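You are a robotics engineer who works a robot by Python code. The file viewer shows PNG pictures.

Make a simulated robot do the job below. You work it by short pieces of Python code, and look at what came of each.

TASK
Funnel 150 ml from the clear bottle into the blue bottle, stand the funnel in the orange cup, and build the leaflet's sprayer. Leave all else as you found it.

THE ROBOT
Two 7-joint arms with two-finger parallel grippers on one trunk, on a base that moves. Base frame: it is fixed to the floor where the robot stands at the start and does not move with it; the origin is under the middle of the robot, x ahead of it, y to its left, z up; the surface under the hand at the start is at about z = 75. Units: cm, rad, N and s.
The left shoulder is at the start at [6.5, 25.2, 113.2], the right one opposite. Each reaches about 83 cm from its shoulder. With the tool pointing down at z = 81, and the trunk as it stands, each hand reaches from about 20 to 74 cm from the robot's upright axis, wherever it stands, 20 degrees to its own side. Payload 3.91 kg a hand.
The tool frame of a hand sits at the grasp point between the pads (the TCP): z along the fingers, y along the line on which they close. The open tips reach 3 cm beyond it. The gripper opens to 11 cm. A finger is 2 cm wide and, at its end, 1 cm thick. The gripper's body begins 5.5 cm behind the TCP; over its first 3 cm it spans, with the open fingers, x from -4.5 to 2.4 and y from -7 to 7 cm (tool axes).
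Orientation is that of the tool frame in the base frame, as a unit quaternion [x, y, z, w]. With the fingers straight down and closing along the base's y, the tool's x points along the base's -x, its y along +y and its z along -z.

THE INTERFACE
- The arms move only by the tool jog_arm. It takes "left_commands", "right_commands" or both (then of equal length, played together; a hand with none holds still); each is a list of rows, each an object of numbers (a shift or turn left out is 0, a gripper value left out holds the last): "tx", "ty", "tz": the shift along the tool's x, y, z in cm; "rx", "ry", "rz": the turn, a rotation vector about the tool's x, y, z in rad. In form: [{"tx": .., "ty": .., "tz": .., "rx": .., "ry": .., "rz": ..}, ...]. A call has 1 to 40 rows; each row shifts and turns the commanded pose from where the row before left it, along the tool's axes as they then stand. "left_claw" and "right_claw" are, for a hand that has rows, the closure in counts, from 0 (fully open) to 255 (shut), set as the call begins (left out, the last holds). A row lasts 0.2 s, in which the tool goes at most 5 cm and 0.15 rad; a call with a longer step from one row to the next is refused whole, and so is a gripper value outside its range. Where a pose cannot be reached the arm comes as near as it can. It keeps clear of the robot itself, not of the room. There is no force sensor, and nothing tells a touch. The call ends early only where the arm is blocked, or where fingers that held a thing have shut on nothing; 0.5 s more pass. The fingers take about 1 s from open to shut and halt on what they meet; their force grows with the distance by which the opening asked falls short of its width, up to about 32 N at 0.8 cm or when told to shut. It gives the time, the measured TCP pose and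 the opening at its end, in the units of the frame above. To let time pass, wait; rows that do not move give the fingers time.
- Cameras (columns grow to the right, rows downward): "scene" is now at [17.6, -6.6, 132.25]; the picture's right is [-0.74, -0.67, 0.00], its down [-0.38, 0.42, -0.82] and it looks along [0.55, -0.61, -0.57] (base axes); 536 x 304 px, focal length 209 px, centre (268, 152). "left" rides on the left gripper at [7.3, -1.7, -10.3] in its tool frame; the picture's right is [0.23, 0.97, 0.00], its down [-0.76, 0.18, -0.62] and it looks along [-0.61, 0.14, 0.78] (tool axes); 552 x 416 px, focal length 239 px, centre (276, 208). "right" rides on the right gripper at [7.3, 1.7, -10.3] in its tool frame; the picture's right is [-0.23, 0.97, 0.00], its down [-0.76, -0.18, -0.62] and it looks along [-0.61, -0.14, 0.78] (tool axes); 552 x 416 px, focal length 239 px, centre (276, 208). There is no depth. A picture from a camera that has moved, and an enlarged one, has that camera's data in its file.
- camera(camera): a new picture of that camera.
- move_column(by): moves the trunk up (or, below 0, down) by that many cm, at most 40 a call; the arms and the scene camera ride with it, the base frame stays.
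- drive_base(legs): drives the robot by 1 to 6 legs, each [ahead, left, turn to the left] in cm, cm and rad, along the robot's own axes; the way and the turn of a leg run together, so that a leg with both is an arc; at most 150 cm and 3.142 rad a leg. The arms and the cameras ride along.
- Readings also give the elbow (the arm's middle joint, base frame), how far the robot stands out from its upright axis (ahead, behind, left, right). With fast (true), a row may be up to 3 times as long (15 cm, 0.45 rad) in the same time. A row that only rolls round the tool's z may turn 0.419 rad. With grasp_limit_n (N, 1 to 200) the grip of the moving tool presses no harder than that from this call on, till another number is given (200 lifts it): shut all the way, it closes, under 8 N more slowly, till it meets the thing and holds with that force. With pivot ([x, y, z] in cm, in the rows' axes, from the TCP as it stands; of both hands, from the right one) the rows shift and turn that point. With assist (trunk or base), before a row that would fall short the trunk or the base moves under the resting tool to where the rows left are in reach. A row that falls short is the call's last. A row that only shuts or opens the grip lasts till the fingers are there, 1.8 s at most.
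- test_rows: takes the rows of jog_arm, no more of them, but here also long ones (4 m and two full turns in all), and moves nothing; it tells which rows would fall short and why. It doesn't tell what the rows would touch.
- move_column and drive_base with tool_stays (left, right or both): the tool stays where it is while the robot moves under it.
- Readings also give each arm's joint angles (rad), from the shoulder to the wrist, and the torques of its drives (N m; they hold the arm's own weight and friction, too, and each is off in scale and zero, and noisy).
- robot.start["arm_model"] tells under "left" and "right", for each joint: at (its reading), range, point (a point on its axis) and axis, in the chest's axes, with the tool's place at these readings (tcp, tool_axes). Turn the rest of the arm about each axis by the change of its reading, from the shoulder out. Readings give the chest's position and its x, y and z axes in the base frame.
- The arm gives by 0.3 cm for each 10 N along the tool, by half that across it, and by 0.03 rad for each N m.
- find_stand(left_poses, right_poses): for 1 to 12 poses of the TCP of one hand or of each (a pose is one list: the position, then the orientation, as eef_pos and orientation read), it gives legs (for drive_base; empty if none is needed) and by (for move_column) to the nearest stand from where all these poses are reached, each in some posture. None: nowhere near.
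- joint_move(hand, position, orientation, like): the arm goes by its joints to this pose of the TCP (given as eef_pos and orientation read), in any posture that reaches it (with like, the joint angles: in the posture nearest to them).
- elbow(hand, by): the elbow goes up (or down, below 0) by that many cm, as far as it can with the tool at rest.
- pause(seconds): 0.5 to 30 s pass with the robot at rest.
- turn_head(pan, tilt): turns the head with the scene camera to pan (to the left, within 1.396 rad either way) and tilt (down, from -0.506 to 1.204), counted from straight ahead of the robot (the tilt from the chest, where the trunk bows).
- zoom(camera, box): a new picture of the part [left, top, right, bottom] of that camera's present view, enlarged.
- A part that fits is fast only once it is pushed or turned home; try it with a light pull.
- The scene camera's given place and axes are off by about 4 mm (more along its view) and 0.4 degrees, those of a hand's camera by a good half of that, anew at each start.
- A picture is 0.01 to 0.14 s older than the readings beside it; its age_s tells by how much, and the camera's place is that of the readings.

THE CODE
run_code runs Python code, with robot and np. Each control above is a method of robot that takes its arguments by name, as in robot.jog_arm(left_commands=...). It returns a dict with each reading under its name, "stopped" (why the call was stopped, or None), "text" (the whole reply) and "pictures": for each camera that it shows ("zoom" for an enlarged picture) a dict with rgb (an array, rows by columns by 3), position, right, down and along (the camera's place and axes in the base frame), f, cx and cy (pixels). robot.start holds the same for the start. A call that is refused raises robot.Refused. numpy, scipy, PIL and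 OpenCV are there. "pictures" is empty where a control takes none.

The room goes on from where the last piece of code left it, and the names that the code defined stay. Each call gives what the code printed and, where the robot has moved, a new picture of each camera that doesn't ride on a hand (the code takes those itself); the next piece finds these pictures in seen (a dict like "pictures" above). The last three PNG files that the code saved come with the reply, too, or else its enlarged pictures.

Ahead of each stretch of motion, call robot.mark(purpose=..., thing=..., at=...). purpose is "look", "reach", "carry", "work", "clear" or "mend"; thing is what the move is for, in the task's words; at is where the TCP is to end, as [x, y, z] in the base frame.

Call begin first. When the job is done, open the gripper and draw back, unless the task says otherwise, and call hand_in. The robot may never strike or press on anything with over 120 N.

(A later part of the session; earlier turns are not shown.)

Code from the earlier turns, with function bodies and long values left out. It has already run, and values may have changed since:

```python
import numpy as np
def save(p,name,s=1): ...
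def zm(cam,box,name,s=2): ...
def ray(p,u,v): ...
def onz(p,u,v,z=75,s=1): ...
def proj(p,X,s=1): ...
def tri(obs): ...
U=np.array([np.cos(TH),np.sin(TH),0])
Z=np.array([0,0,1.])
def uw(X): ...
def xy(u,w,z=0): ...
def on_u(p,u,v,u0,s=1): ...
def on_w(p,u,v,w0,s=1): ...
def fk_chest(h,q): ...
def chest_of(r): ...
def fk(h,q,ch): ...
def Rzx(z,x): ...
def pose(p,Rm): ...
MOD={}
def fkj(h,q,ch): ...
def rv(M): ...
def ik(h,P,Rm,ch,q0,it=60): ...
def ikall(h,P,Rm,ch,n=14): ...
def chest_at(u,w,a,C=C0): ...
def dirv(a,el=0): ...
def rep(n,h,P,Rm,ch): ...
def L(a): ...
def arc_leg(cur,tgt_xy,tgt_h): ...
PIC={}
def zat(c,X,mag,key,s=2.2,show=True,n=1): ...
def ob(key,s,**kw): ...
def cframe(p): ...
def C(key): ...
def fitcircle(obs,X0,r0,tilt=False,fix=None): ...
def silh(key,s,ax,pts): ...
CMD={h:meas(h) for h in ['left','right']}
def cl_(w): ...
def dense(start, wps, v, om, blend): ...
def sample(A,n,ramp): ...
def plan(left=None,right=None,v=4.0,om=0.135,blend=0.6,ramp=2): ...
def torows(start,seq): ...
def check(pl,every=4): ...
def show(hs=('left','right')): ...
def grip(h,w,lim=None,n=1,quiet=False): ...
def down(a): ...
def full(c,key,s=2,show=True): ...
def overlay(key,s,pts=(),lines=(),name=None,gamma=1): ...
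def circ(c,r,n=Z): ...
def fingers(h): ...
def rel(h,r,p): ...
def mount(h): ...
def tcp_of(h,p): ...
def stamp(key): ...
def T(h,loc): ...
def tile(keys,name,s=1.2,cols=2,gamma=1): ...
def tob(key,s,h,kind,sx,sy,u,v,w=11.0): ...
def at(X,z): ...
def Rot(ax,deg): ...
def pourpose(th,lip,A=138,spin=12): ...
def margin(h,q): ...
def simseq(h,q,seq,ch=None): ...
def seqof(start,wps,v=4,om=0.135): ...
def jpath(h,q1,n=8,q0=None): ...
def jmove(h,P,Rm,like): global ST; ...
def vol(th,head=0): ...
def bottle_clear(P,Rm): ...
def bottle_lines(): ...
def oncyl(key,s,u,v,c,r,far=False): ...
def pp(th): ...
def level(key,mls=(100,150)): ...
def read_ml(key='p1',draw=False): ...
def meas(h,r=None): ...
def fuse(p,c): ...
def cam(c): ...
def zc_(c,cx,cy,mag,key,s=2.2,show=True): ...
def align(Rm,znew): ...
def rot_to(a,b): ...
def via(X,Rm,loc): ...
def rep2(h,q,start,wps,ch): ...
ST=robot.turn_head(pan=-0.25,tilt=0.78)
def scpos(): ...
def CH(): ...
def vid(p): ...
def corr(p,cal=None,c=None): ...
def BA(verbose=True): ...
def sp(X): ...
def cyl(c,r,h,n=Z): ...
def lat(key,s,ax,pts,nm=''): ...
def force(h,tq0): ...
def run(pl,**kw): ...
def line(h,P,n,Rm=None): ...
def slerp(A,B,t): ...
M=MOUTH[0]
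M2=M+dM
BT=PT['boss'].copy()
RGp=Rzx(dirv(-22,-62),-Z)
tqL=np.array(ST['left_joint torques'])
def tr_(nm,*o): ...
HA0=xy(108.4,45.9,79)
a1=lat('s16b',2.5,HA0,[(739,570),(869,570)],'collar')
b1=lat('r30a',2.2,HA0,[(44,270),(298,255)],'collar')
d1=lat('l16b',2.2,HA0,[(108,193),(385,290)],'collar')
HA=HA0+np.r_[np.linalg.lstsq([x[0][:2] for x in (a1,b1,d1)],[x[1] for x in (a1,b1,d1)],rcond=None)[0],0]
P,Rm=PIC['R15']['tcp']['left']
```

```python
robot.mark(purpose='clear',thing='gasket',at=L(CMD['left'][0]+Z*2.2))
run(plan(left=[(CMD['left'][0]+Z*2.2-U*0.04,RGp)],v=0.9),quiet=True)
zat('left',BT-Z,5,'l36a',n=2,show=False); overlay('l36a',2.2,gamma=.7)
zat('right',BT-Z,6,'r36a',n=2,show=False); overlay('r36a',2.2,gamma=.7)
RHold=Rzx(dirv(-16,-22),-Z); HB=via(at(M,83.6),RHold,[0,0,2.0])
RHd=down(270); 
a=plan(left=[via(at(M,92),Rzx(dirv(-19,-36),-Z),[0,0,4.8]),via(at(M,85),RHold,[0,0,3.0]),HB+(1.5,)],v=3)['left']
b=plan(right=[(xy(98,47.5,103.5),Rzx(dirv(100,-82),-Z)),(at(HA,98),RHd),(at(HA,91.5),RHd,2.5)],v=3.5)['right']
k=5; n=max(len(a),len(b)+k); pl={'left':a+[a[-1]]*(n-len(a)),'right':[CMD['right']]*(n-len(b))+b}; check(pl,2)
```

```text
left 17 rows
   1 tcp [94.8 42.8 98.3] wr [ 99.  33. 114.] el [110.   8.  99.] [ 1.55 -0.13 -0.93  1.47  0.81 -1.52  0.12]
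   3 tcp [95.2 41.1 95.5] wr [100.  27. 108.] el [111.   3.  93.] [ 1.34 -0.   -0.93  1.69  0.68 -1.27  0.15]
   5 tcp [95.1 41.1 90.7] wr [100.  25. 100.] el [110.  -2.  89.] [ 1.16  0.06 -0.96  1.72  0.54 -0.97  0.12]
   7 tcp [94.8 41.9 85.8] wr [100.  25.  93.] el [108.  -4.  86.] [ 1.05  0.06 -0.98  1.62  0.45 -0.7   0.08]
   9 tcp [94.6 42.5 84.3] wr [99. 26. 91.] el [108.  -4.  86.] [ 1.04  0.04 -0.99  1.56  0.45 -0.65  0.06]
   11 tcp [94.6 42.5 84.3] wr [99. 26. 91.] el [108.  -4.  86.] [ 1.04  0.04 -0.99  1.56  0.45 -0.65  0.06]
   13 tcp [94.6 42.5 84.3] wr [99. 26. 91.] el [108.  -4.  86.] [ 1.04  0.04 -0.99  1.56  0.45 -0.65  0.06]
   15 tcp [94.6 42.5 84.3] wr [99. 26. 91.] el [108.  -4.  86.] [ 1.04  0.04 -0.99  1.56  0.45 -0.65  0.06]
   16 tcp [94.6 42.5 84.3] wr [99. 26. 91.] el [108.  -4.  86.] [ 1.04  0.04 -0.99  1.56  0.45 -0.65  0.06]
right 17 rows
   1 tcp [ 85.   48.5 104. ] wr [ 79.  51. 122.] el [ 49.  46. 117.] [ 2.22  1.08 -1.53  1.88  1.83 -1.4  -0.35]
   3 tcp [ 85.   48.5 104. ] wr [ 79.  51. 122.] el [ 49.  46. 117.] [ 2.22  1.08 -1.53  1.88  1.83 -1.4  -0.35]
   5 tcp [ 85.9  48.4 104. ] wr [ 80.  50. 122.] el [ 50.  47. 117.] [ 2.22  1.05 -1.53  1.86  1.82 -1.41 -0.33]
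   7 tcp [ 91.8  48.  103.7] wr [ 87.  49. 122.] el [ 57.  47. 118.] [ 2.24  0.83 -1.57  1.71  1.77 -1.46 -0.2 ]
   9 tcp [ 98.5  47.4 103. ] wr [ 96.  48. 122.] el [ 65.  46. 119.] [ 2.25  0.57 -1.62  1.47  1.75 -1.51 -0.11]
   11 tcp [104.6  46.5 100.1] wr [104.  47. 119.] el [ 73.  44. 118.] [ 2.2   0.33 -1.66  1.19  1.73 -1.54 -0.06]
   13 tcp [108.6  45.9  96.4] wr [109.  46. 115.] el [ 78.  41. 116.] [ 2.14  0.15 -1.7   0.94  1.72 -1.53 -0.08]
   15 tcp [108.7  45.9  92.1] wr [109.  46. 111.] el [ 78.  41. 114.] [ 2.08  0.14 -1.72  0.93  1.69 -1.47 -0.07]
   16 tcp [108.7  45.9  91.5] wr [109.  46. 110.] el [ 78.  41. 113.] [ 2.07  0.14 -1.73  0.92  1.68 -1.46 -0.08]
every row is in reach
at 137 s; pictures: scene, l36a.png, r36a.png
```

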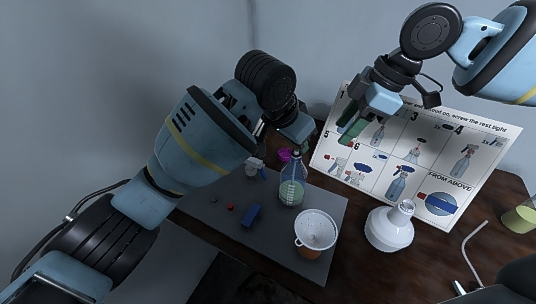

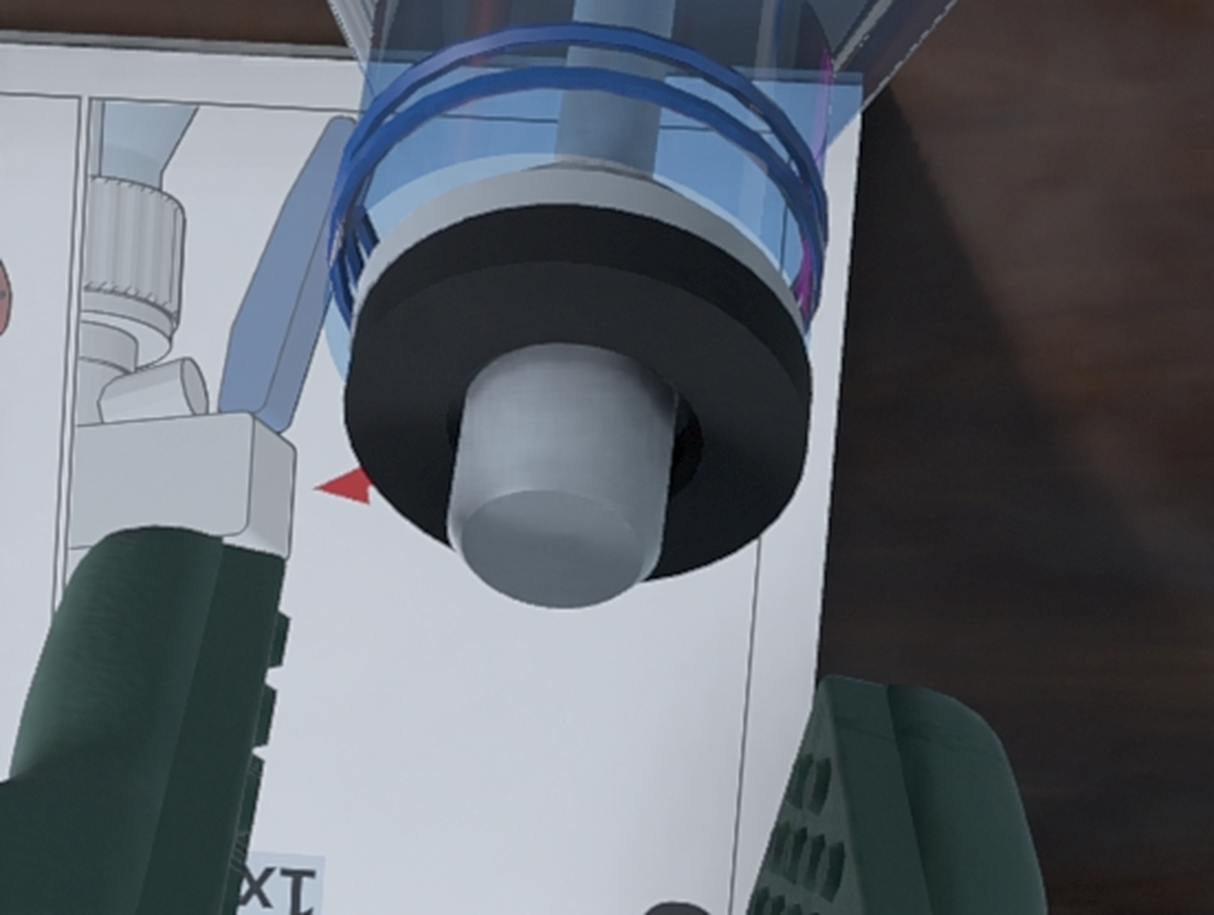

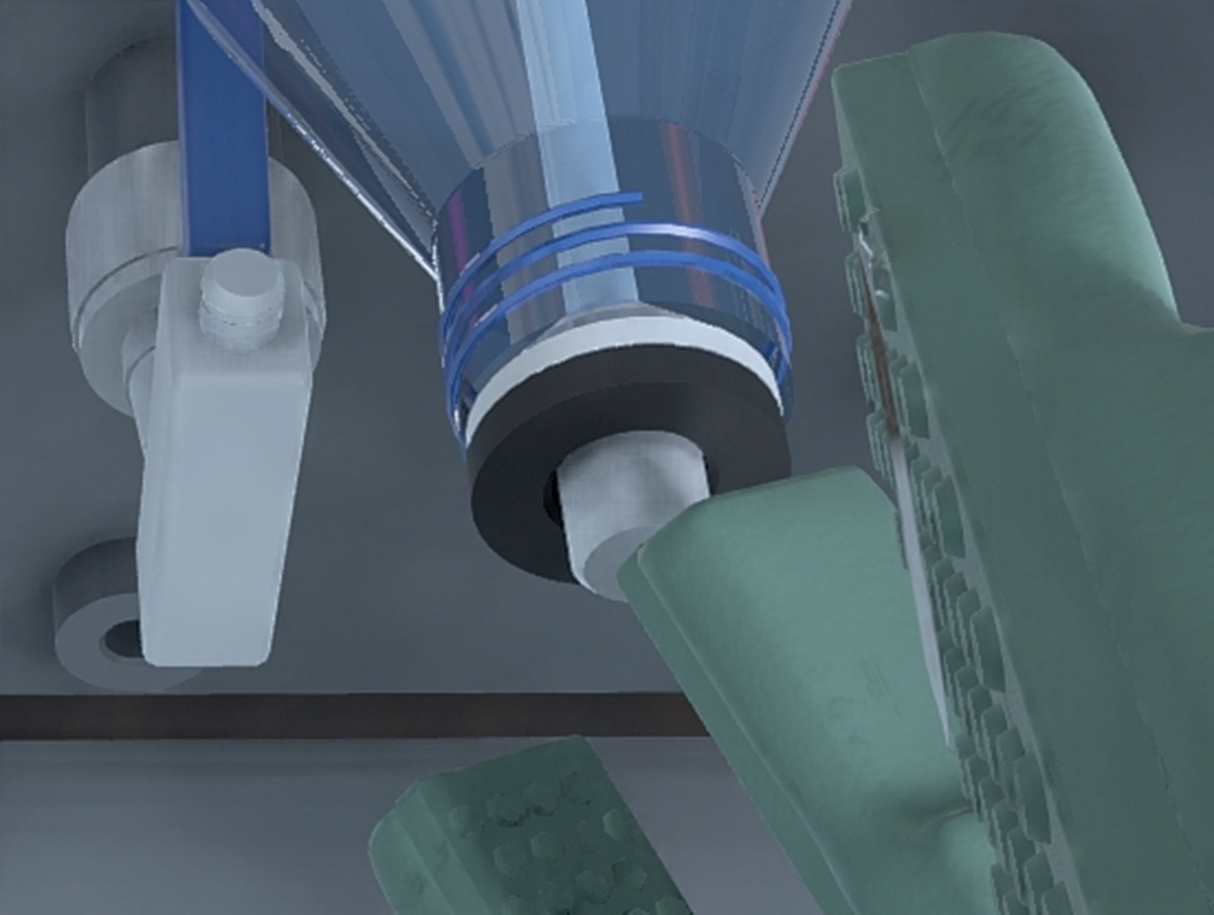

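```python
a0=lat('l36a',2.2,M,[(332,205),(828,235)],'neck'); b0=lat('r36a',2.2,M,[(440,350),(789,330)],'neck'); M=M+np.r_[np.linalg.solve([a0[0][:2],b0[0][:2]],[a0[1],b0[1]]),0]; print(uw(M))
el=meas('left')[0]-CMD['left'][0]; print(uw(el))
HB=via(at(M+U*0.06,83.6),RHold,[0,0,2.0])
a=plan(left=[(CMD['left'][0]-dirv(-22)*2.5-Z*0.3,Rzx(dirv(-21,-52),-Z),0.8),via(at(M,92),Rzx(dirv(-19,-36),-Z),[0,0,4.8]),via(at(M,85),RHold,[0,0,3.0]),HB+(1.2,)],v=3)['left']
k=8; n=max(len(a),len(b)+k); pl={'left':a+[a[-1]]*(n-len(a)),'right':[CMD['right']]*(n-len(b))+b}; print(len(a),n)
robot.mark(purpose='reach',thing='blue bottle and spray head',at=L(at(HA,86.15)))
run(pl,gl=9.8,lim=200)
zat('right',at(HA,84)-U,3.5,'r37a',n=2); full('left','L37'); zat('scene',at(M,86),3.5,'s37a',2.5)
```

```text
l36a neck dir [0.96 0.28] z [93.95 93.62] mid 0.080 r 1.422
r36a neck dir [-0.3  -0.96] z [93.6  94.08] mid -0.034 r 1.426
[94.14 44.28 94.64]
[-0.02  0.02 -0.06]
12 20
t 141.1 chest [ 75.43  -3.61 114.09]
left tcp [94.65 42.54 84.41] err [-0.07  0.05  0.06] rot [ 0.05  0.02 -0.09] grip 9.8 el [108.  -4.  85.] q [ 1.03  0.04 -0.97  1.57  0.45 -0.66  0.04] tq [13.06, -6.6, 4.91, 7.22, -0.27, 0.72, -0.04]
right tcp [108.54  45.92  91.5 ] err [-0.15  0.04 -0.  ] rot [0.07 0.11 0.13] grip 5.01 el [ 78.  41. 114.] q [ 2.08  0.15 -1.74  0.94  1.7  -1.45 -0.07] tq [22.33, 0.02, 6.97, -1.41, 0.22, -0.04, 0.06]
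at 141 s; pictures: scene, r37a.png, L37.png, s37a.png
```

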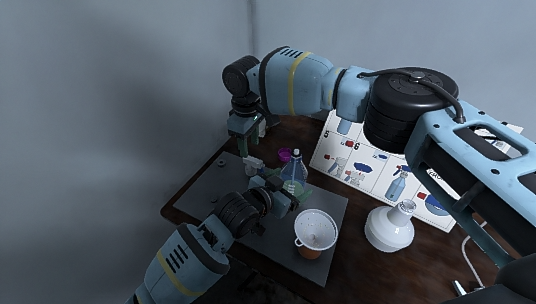

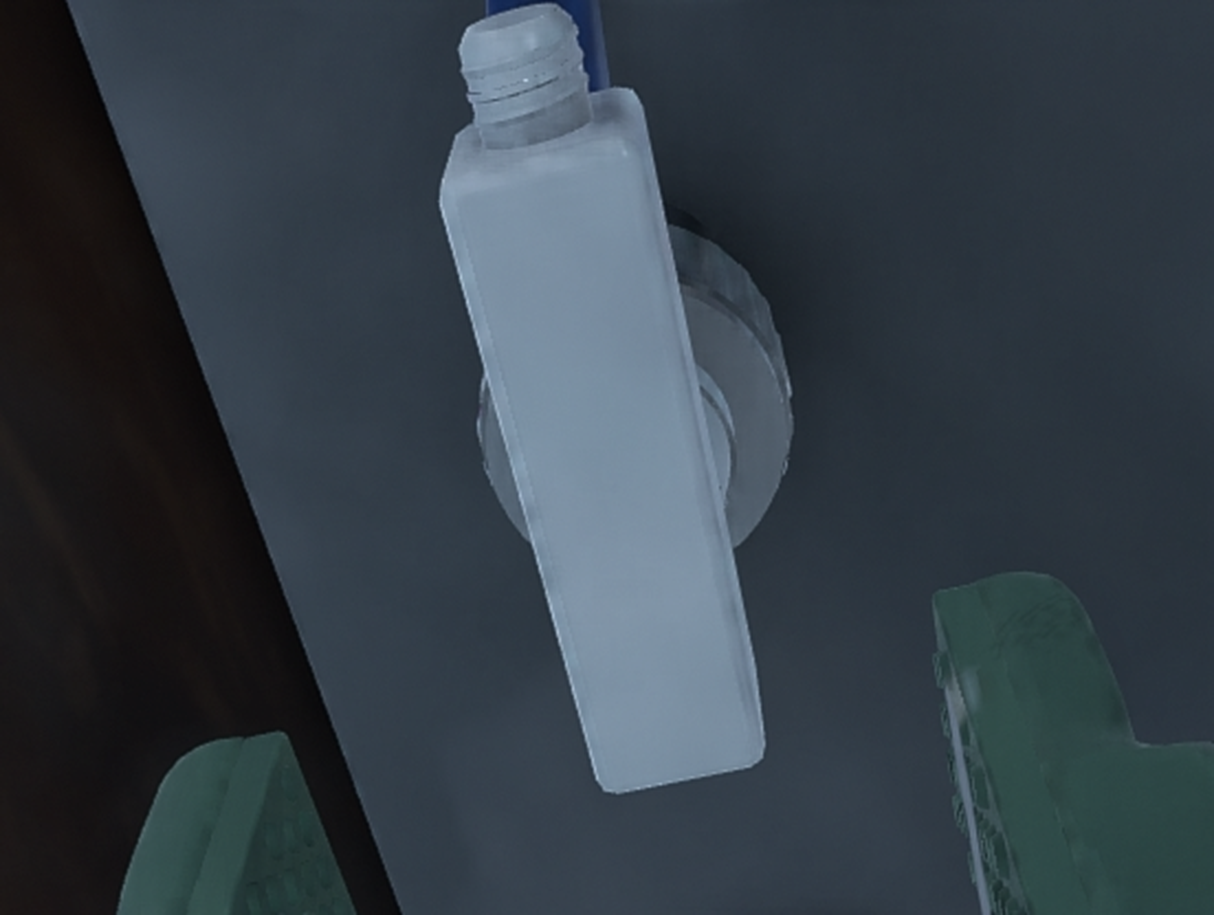

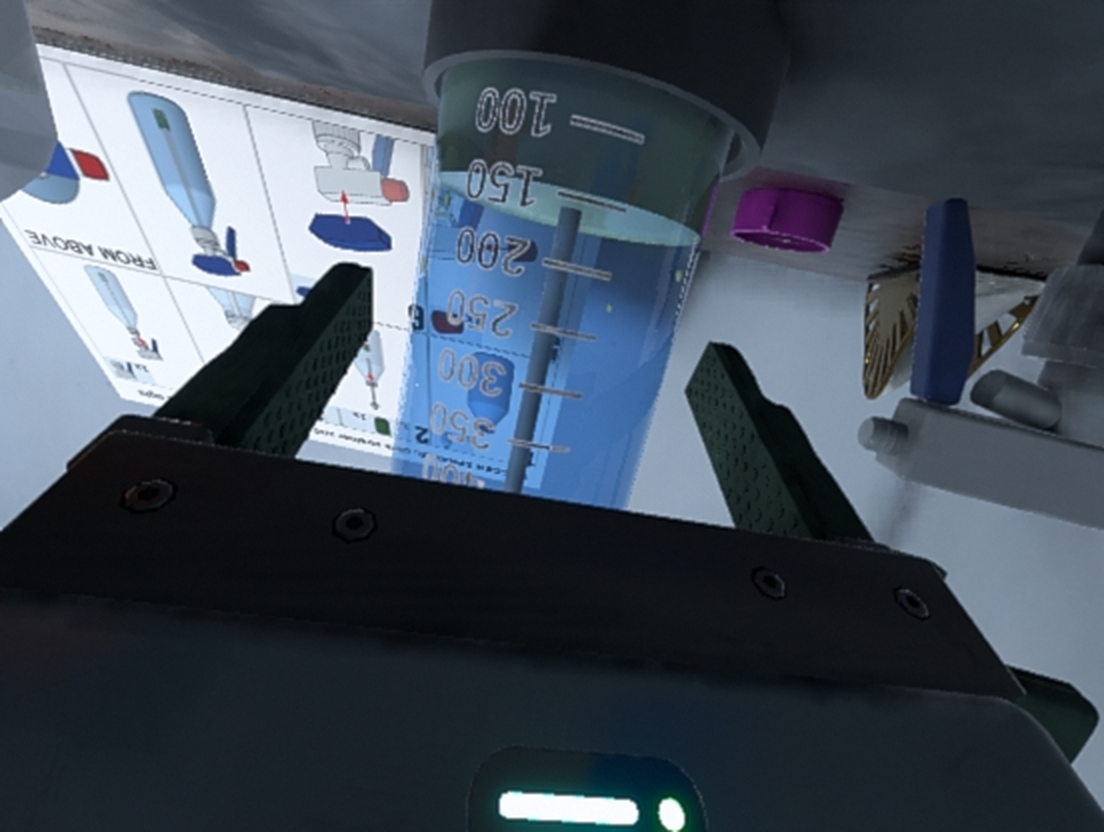

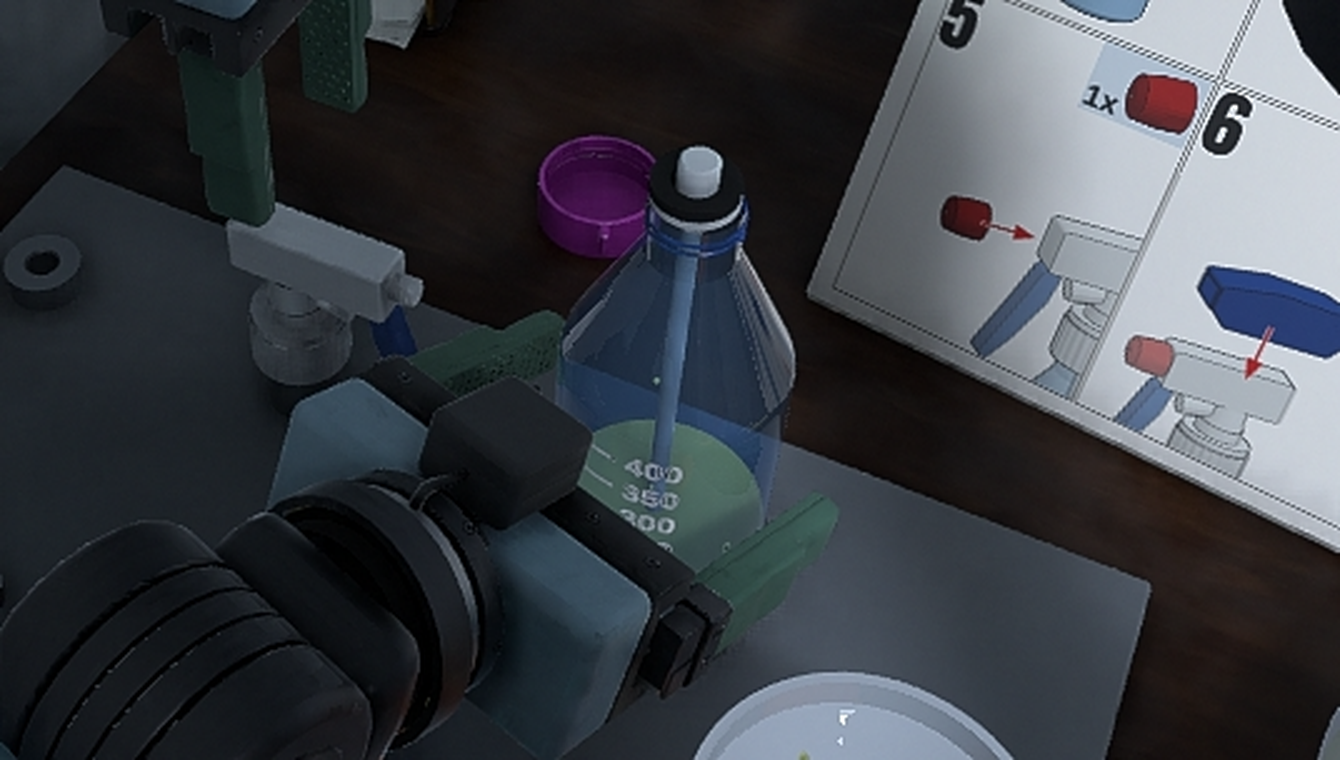

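```python
zc_('left',290,100,5,'l37a')
zat('left',at(HA,81.5)-U*2,3,'l37b',n=2)
a0=lat('L37',2,T('left',[0,0,2]),[(405,380),(657,400)],'bottle')
for uv in [(441,215),(597,780),(646,120),(765,745),(690,780),(515,22)]: print(uw(onz(C('r37a'),*uv,84.9,2.2)))
c=fitcircle([('r37a',2.2,[(484,385),(481,430),(495,490),(528,540),(736,547),(775,490),(790,420),(770,362),(730,318),(683,290)])],at(HA,80.7),1.8,fix={2:80.62})
```

```text
L37 bottle dir [0.98 0.18] z [85.07 84.15] mid -0.064 r 3.540
[104.95  46.71  84.9 ]
[110.62  46.7   84.9 ]
[104.63  44.85  84.9 ]
[110.61  44.92  84.9 ]
[110.84  45.76  84.9 ]
[103.69  45.72  84.9 ]
circle [108.75  45.86  80.62] r 1.766 n [0. 0. 1.] rms 0.026
at 141 s; pictures: l37a.png, l37b.png
```

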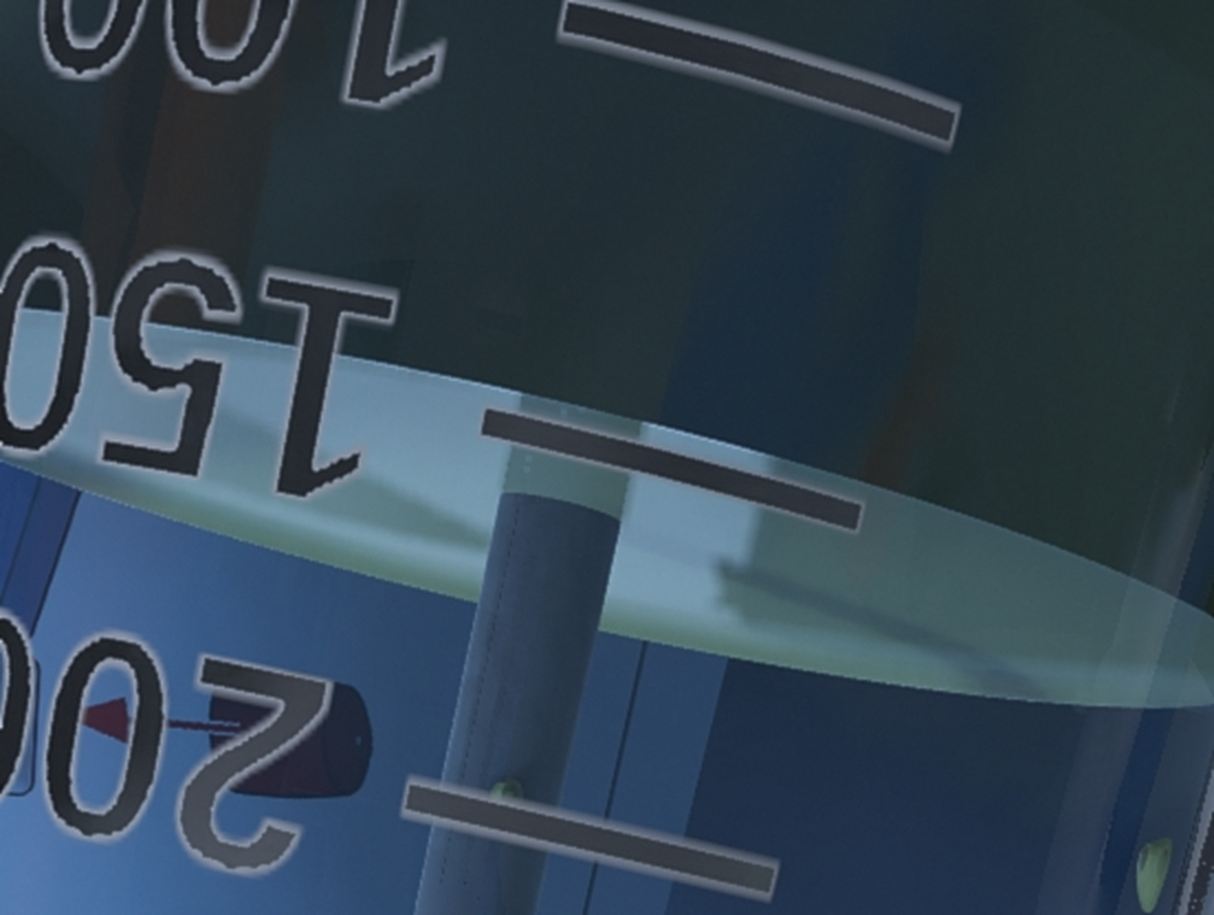

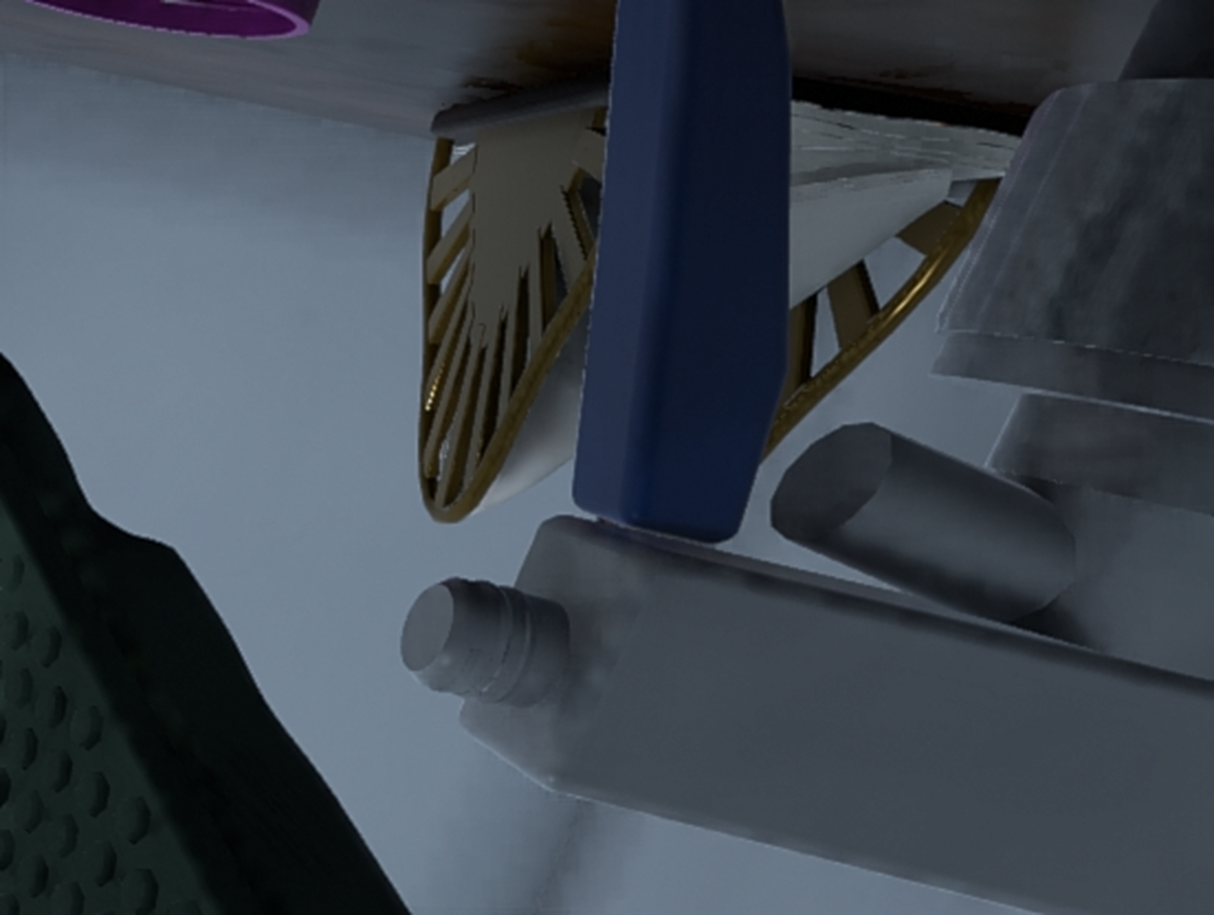

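```python
print('level before/after tube',oncyl('s16b',2.5,1245,687,M2,3.5,True)[2],oncyl('s28a',2.5,645,424,M2,3.5,True)[2])
HA=xy(108.72,45.84); er=meas('right')[0]-CMD['right'][0]
GH=(at(HA-er*0.8,86.15),RHd)
b=plan(right=[GH],v=1.5)['right']
run({'right':b,'left':line('left',CMD['left'][0]-dirv(74)*0.06,len(b))},gl=7.6,lim=200)
ST=run({'left':[CMD['left']]},gl=0,lim=8)
grip('right',0,lim=30)
zat('right',at(HA,83)-U,3,'r38a',n=2); zat('scene',at(HA,82),6,'s38a',2.5); zat('left',at(M,82),2,'l38a')
```

```text
level before/after tube 80.11274208096692 80.22454103991868
t 142.5 chest [ 75.43  -3.61 114.08]
right tcp [108.75  45.82  86.14] err [-0.09  0.01 -0.01] rot [0.05 0.11 0.12] grip 5.01 el [ 79.  40. 110.] q [ 1.98  0.13 -1.75  0.89  1.64 -1.39 -0.09] tq [22.32, 0.03, 6.28, -0.4, 0.1, 0.06, 0.14]
left tcp [94.51 42.42 84.26] err [-0.14 -0.06 -0.09] rot [ 0.12  0.1  -0.05] grip 7.61 el [107.  -4.  86.] q [ 1.03  0.04 -0.97  1.57  0.45 -0.66  0.04] tq [12.75, -6.44, 5.45, 7.4, -0.32, 0.63, 0.0]
t 143.3 chest [ 75.43  -3.61 114.09]
left tcp [94.53 42.46 84.38] err [-0.13 -0.01  0.03] rot [ 0.09  0.   -0.01] grip 7.09 el [107.  -4.  86.] q [ 1.03  0.04 -0.97  1.57  0.45 -0.66  0.05] tq [13.02, -6.35, 5.0, 7.5, -0.27, 0.69, -0.06]
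t 144.1 chest [ 75.43  -3.61 114.09]
right tcp [108.76  45.81  86.16] err [-0.08  0.01  0.01] rot [0.04 0.12 0.09] grip 1.67 el [ 79.  40. 110.] q [ 1.98  0.13 -1.75  0.89  1.64 -1.39 -0.09] tq [21.97, 0.35, 6.31, -0.62, 0.16, 0.02, 0.11]
at 144 s; pictures: scene, r38a.png, s38a.png, l38a.png
```

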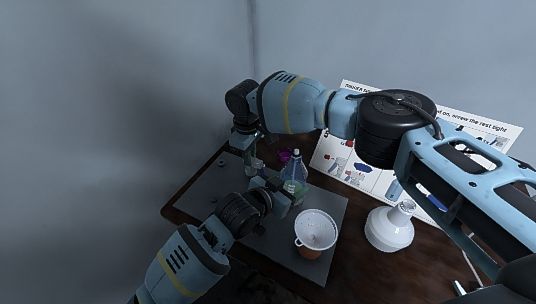

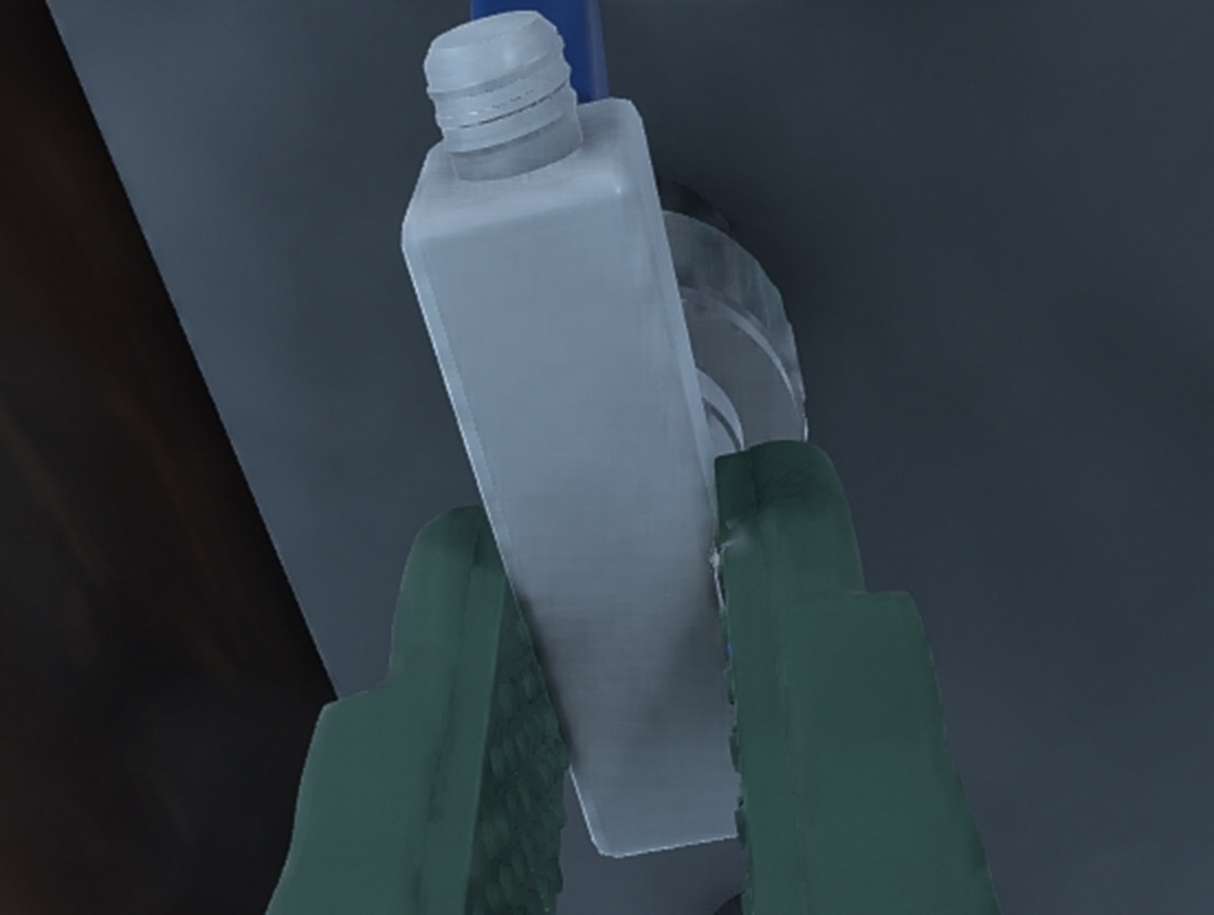

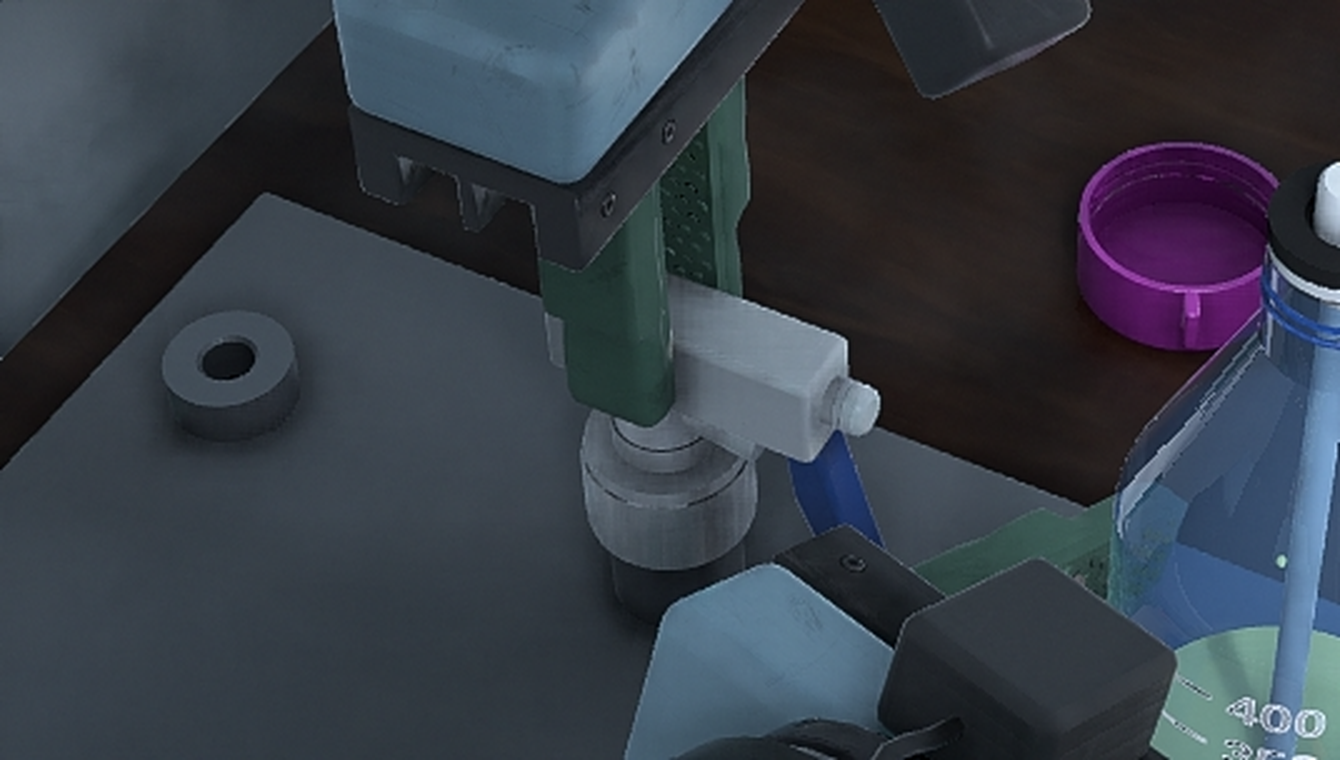

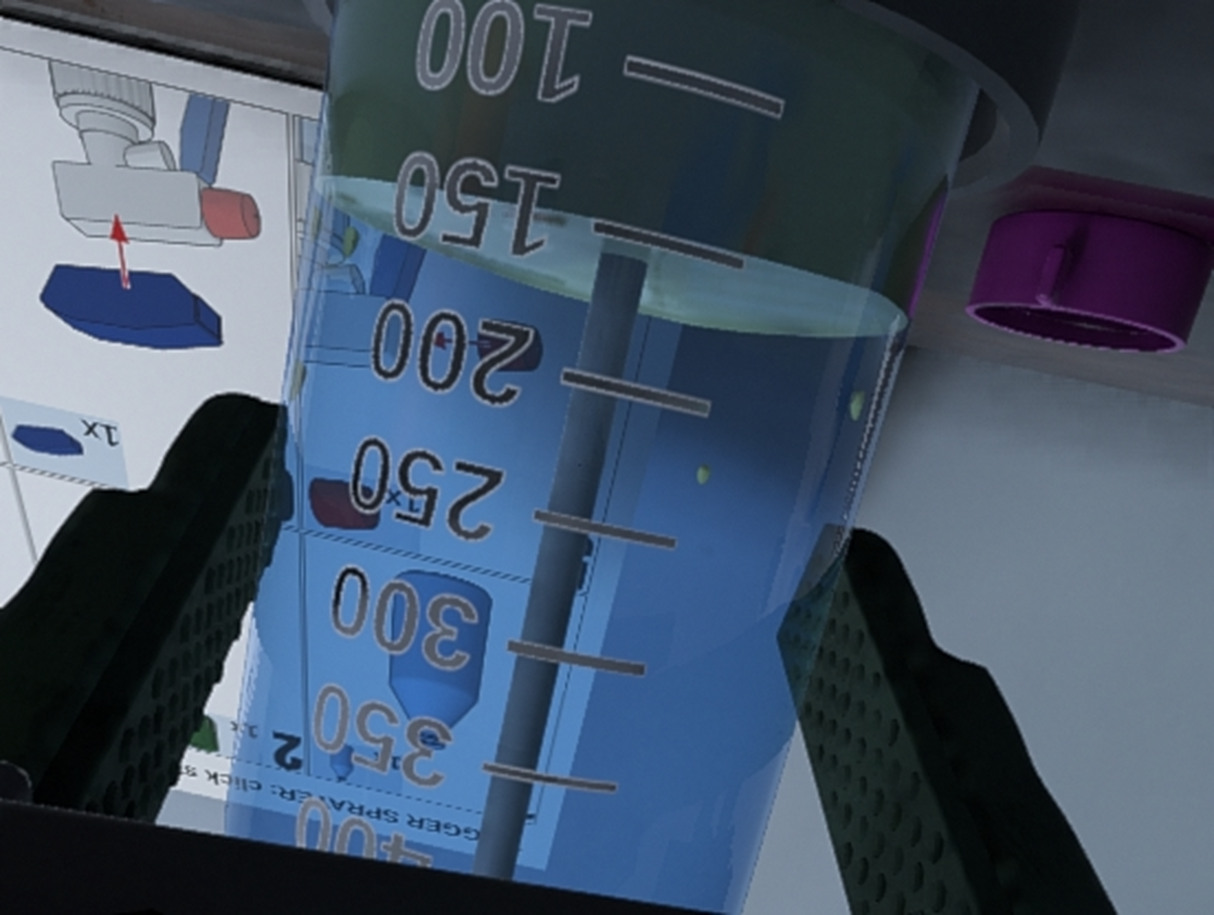

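```python
import inspect
show()
```

```text
left tcp [94.52 42.46 84.38] err [-0.13 -0.01  0.03] rot [ 0.09  0.   -0.01] grip 7.09 el [107.  -4.  86.] q [ 1.03  0.04 -0.97  1.57  0.45 -0.66  0.05] tq [13.06, -6.84, 5.18, 7.33, -0.23, 0.61, -0.06]
right tcp [108.76  45.81  86.16] err [-0.08  0.01  0.01] rot [0.04 0.12 0.09] grip 1.67 el [ 79.  40. 110.] q [ 1.98  0.13 -1.75  0.89  1.64 -1.39 -0.09] tq [21.97, 0.35, 6.31, -0.62, 0.16, 0.02, 0.11]
at 144 s; pictures: none, as the robot has not moved
```

```python
full('scene','s0',2.5); full('left','l0'); full('right','r0')
```

```text
at 144 s; pictures: s0.png, l0.png, r0.png
```

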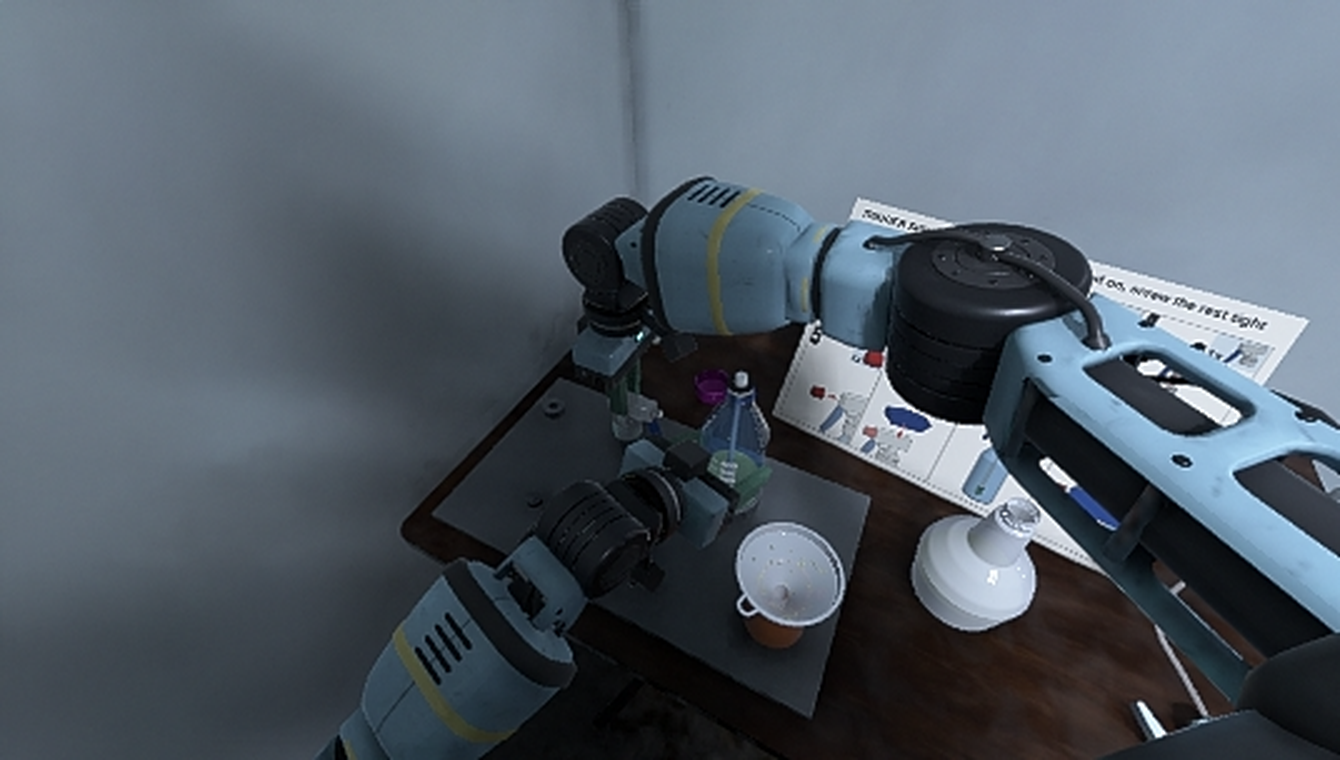

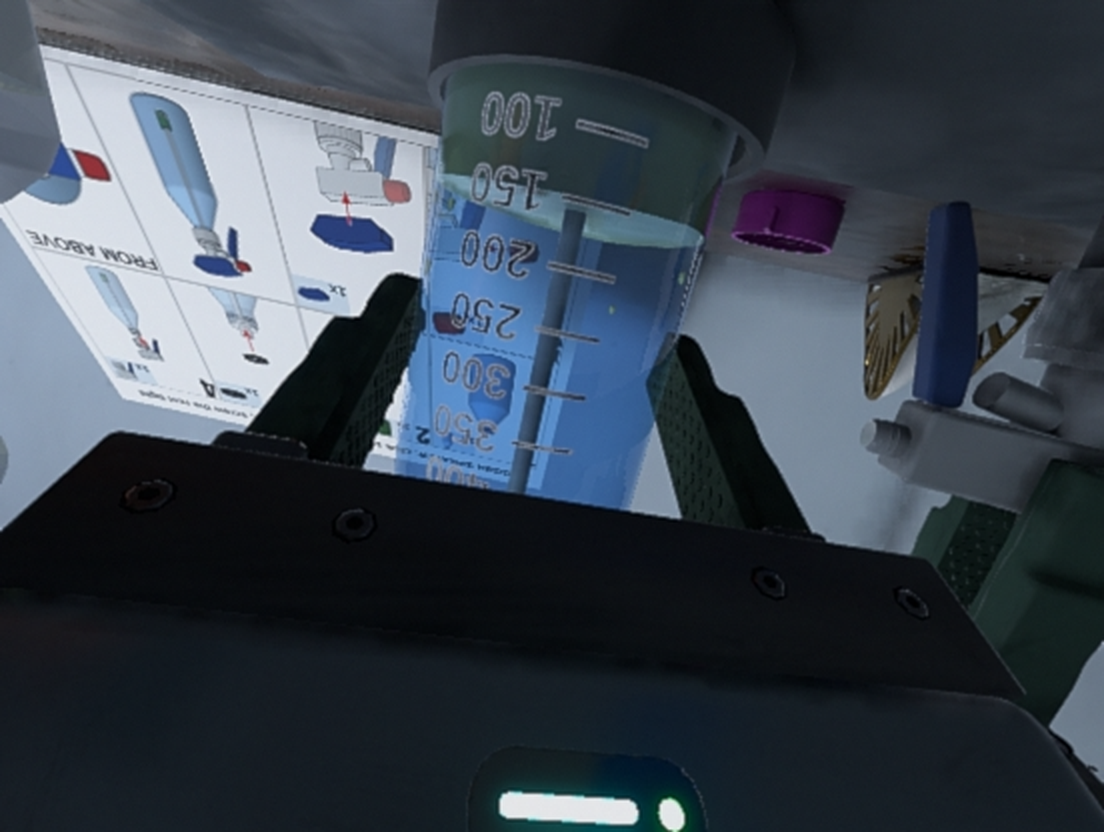

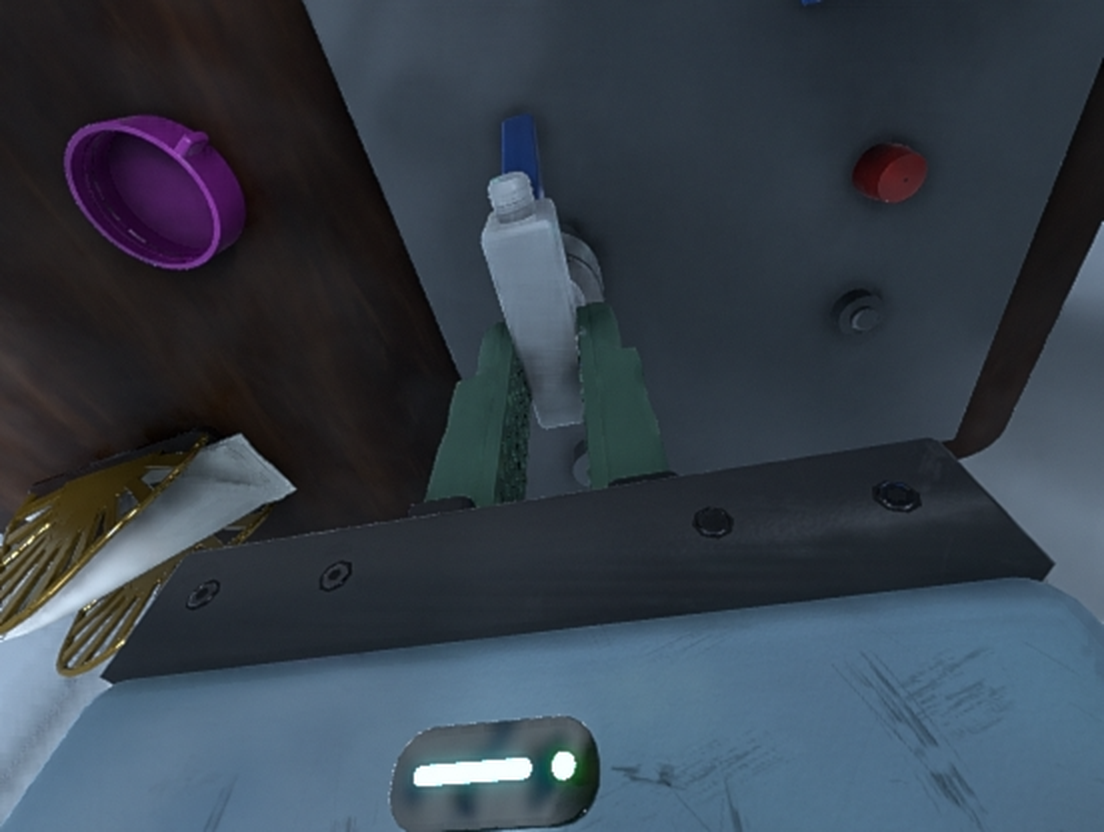

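```python
p=zc_('left',292,100,4,'lv',2.2,False); acc=p['rgb'].astype(float)
for i in range(5): acc+=zc_('left',292,100,4,'lv',2.2,False)['rgb']
p=dict(p); p['rgb']=(acc/6).round().astype('uint8'); p['cam']='left'; PIC['lv']=p
overlay('lv',2.2,gamma=0.8)
print(uw(M),uw(HA) if len(HA)==3 else HA)
print(MOD['right']['rng'])
```

```text
[94.14 44.28 94.64] [108.72  45.84   0.  ]
[[-1.15  2.97]
 [-0.4   2.57]
 [-2.57  2.57]
 [ 0.03  2.51]
 [-2.86  2.86]
 [-2.01  2.01]
 [-3.    3.  ]]
at 144 s; pictures: lv.png
```

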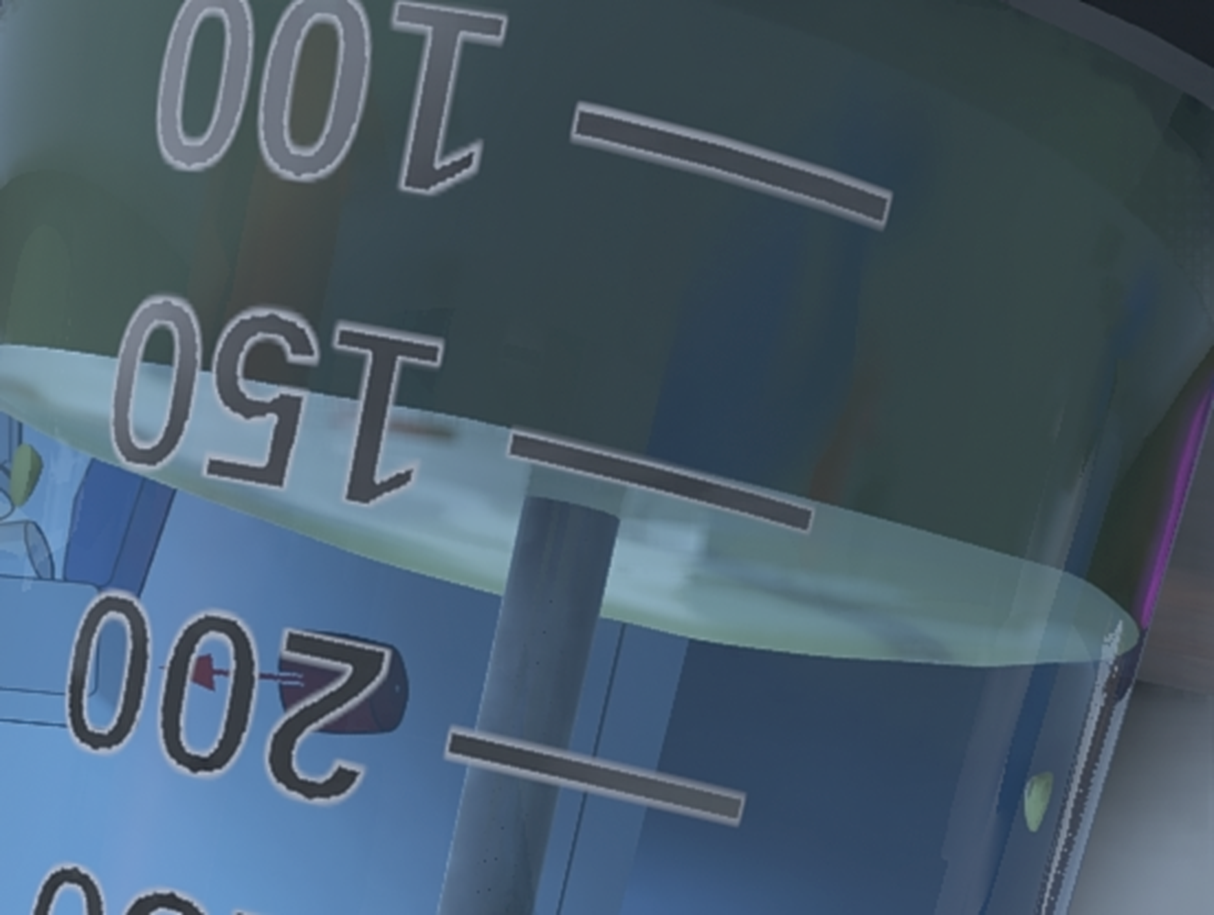

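```python
P,Rm=meas('right'); locH=Rm.T@(at(HA,78.62)-P); print('locH',locH)
P0=CMD['right'][0]
R70=down(78)
wp=[(P0+3.5*Z,RHd,2.0),(xy(108.2,45.8,98),down(320)),(xy(102,45.2,106.0),down(20)),(via(at(M,98.3),down(66),locH)),via(at(M,96.5),R70,locH)+(1.5,)]
pl=plan(right=wp); check(pl,3)
for p,Rq in pl['right']:
    print(uw(p+Rq@locH).round(1),uw(p+Rq@(locH+[5.5,0,0.9])).round(1))
```

```text
locH [ 0.05 -0.03  7.54]
right 26 rows
   2 tcp [108.8  45.8  89.8] wr [109.  46. 109.] el [ 79.  40. 113.] [ 2.04  0.13 -1.73  0.91  1.66 -1.44 -0.13]
   5 tcp [108.5  45.8  93.7] wr [109.  46. 113.] el [ 78.  41. 114.] [ 2.1   0.15 -1.7   0.94  1.68 -1.5  -0.49]
   8 tcp [108.2  45.8  97.5] wr [108.  46. 116.] el [ 78.  41. 116.] [ 2.15  0.17 -1.67  0.96  1.7  -1.56 -0.88]
   11 tcp [106.2  45.6 100.6] wr [106.  46. 120.] el [ 76.  42. 118.] [ 2.2   0.24 -1.64  1.08  1.71 -1.61 -1.23]
   14 tcp [103.8  45.4 103.7] wr [104.  45. 123.] el [ 73.  43. 119.] [ 2.24  0.32 -1.6   1.19  1.73 -1.66 -1.58]
   17 tcp [101.1  45.1 105.9] wr [101.  45. 125.] el [ 71.  44. 120.] [ 2.27  0.4  -1.57  1.31  1.75 -1.71 -1.94]
   20 tcp [ 97.2  44.6 105.9] wr [ 97.  45. 125.] el [ 67.  46. 120.] [ 2.26  0.52 -1.54  1.49  1.75 -1.72 -2.27]
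   23 tcp [ 94.1  44.3 105.1] wr [ 94.  44. 124.] el [ 64.  47. 119.] [ 2.24  0.62 -1.52  1.63  1.74 -1.72 -2.63]
   25 tcp [ 94.1  44.3 104. ] wr [ 94.  44. 123.] el [ 64.  47. 118.] [ 2.22  0.62 -1.52  1.64  1.72 -1.71 -2.75]
every row is in reach
[108.8  45.8  79.1] [103.3  45.8  78.2]
[108.8  45.8  80.6] [103.3  45.9  79.7]
[108.8  45.8  82.3] [103.3  46.1  81.4]
[108.7  45.8  83.7] [103.2  46.7  82.8]
[108.6  45.9  84.9] [103.3  47.4  84. ]
[108.5  45.9  86.2] [103.5  48.1  85.3]
[108.4  45.9  87.4] [103.7  48.8  86.5]
[108.3  45.9  88.7] [104.1  49.4  87.8]
[108.2  45.9  89.9] [104.4  49.9  89. ]
[107.7  45.8  91.1] [104.5  50.3  90.2]
[106.9  45.7  92.1] [104.4  50.6  91.2]
[106.2  45.7  93.1] [104.3  50.8  92.2]
[105.4  45.6  94.1] [104.2  51.   93.2]
[104.6  45.5  95.1] [104.1  51.   94.2]
[103.8  45.4  96.1] [104.1  50.9  95.2]
[103.1  45.3  97.1] [104.   50.8  96.2]
[102.2  45.3  98. ] [103.9  50.5  97.1]
[101.1  45.1  98.4] [103.5  50.1  97.5]
[99.9 45.  98.4] [102.8  49.6  97.5]
[98.6 44.8 98.4] [102.1  49.   97.5]
[97.2 44.7 98.4] [101.3  48.3  97.5]
[95.9 44.5 98.3] [100.5  47.6  97.4]
[94.8 44.4 98.2] [99.7 46.8 97.3]
[94.2 44.3 97.6] [99.4 46.1 96.7]
[94.1 44.3 96.8] [99.5 45.6 95.9]
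[94.1 44.3 96.5] [99.5 45.4 95.6]
at 144 s; pictures: scene
```

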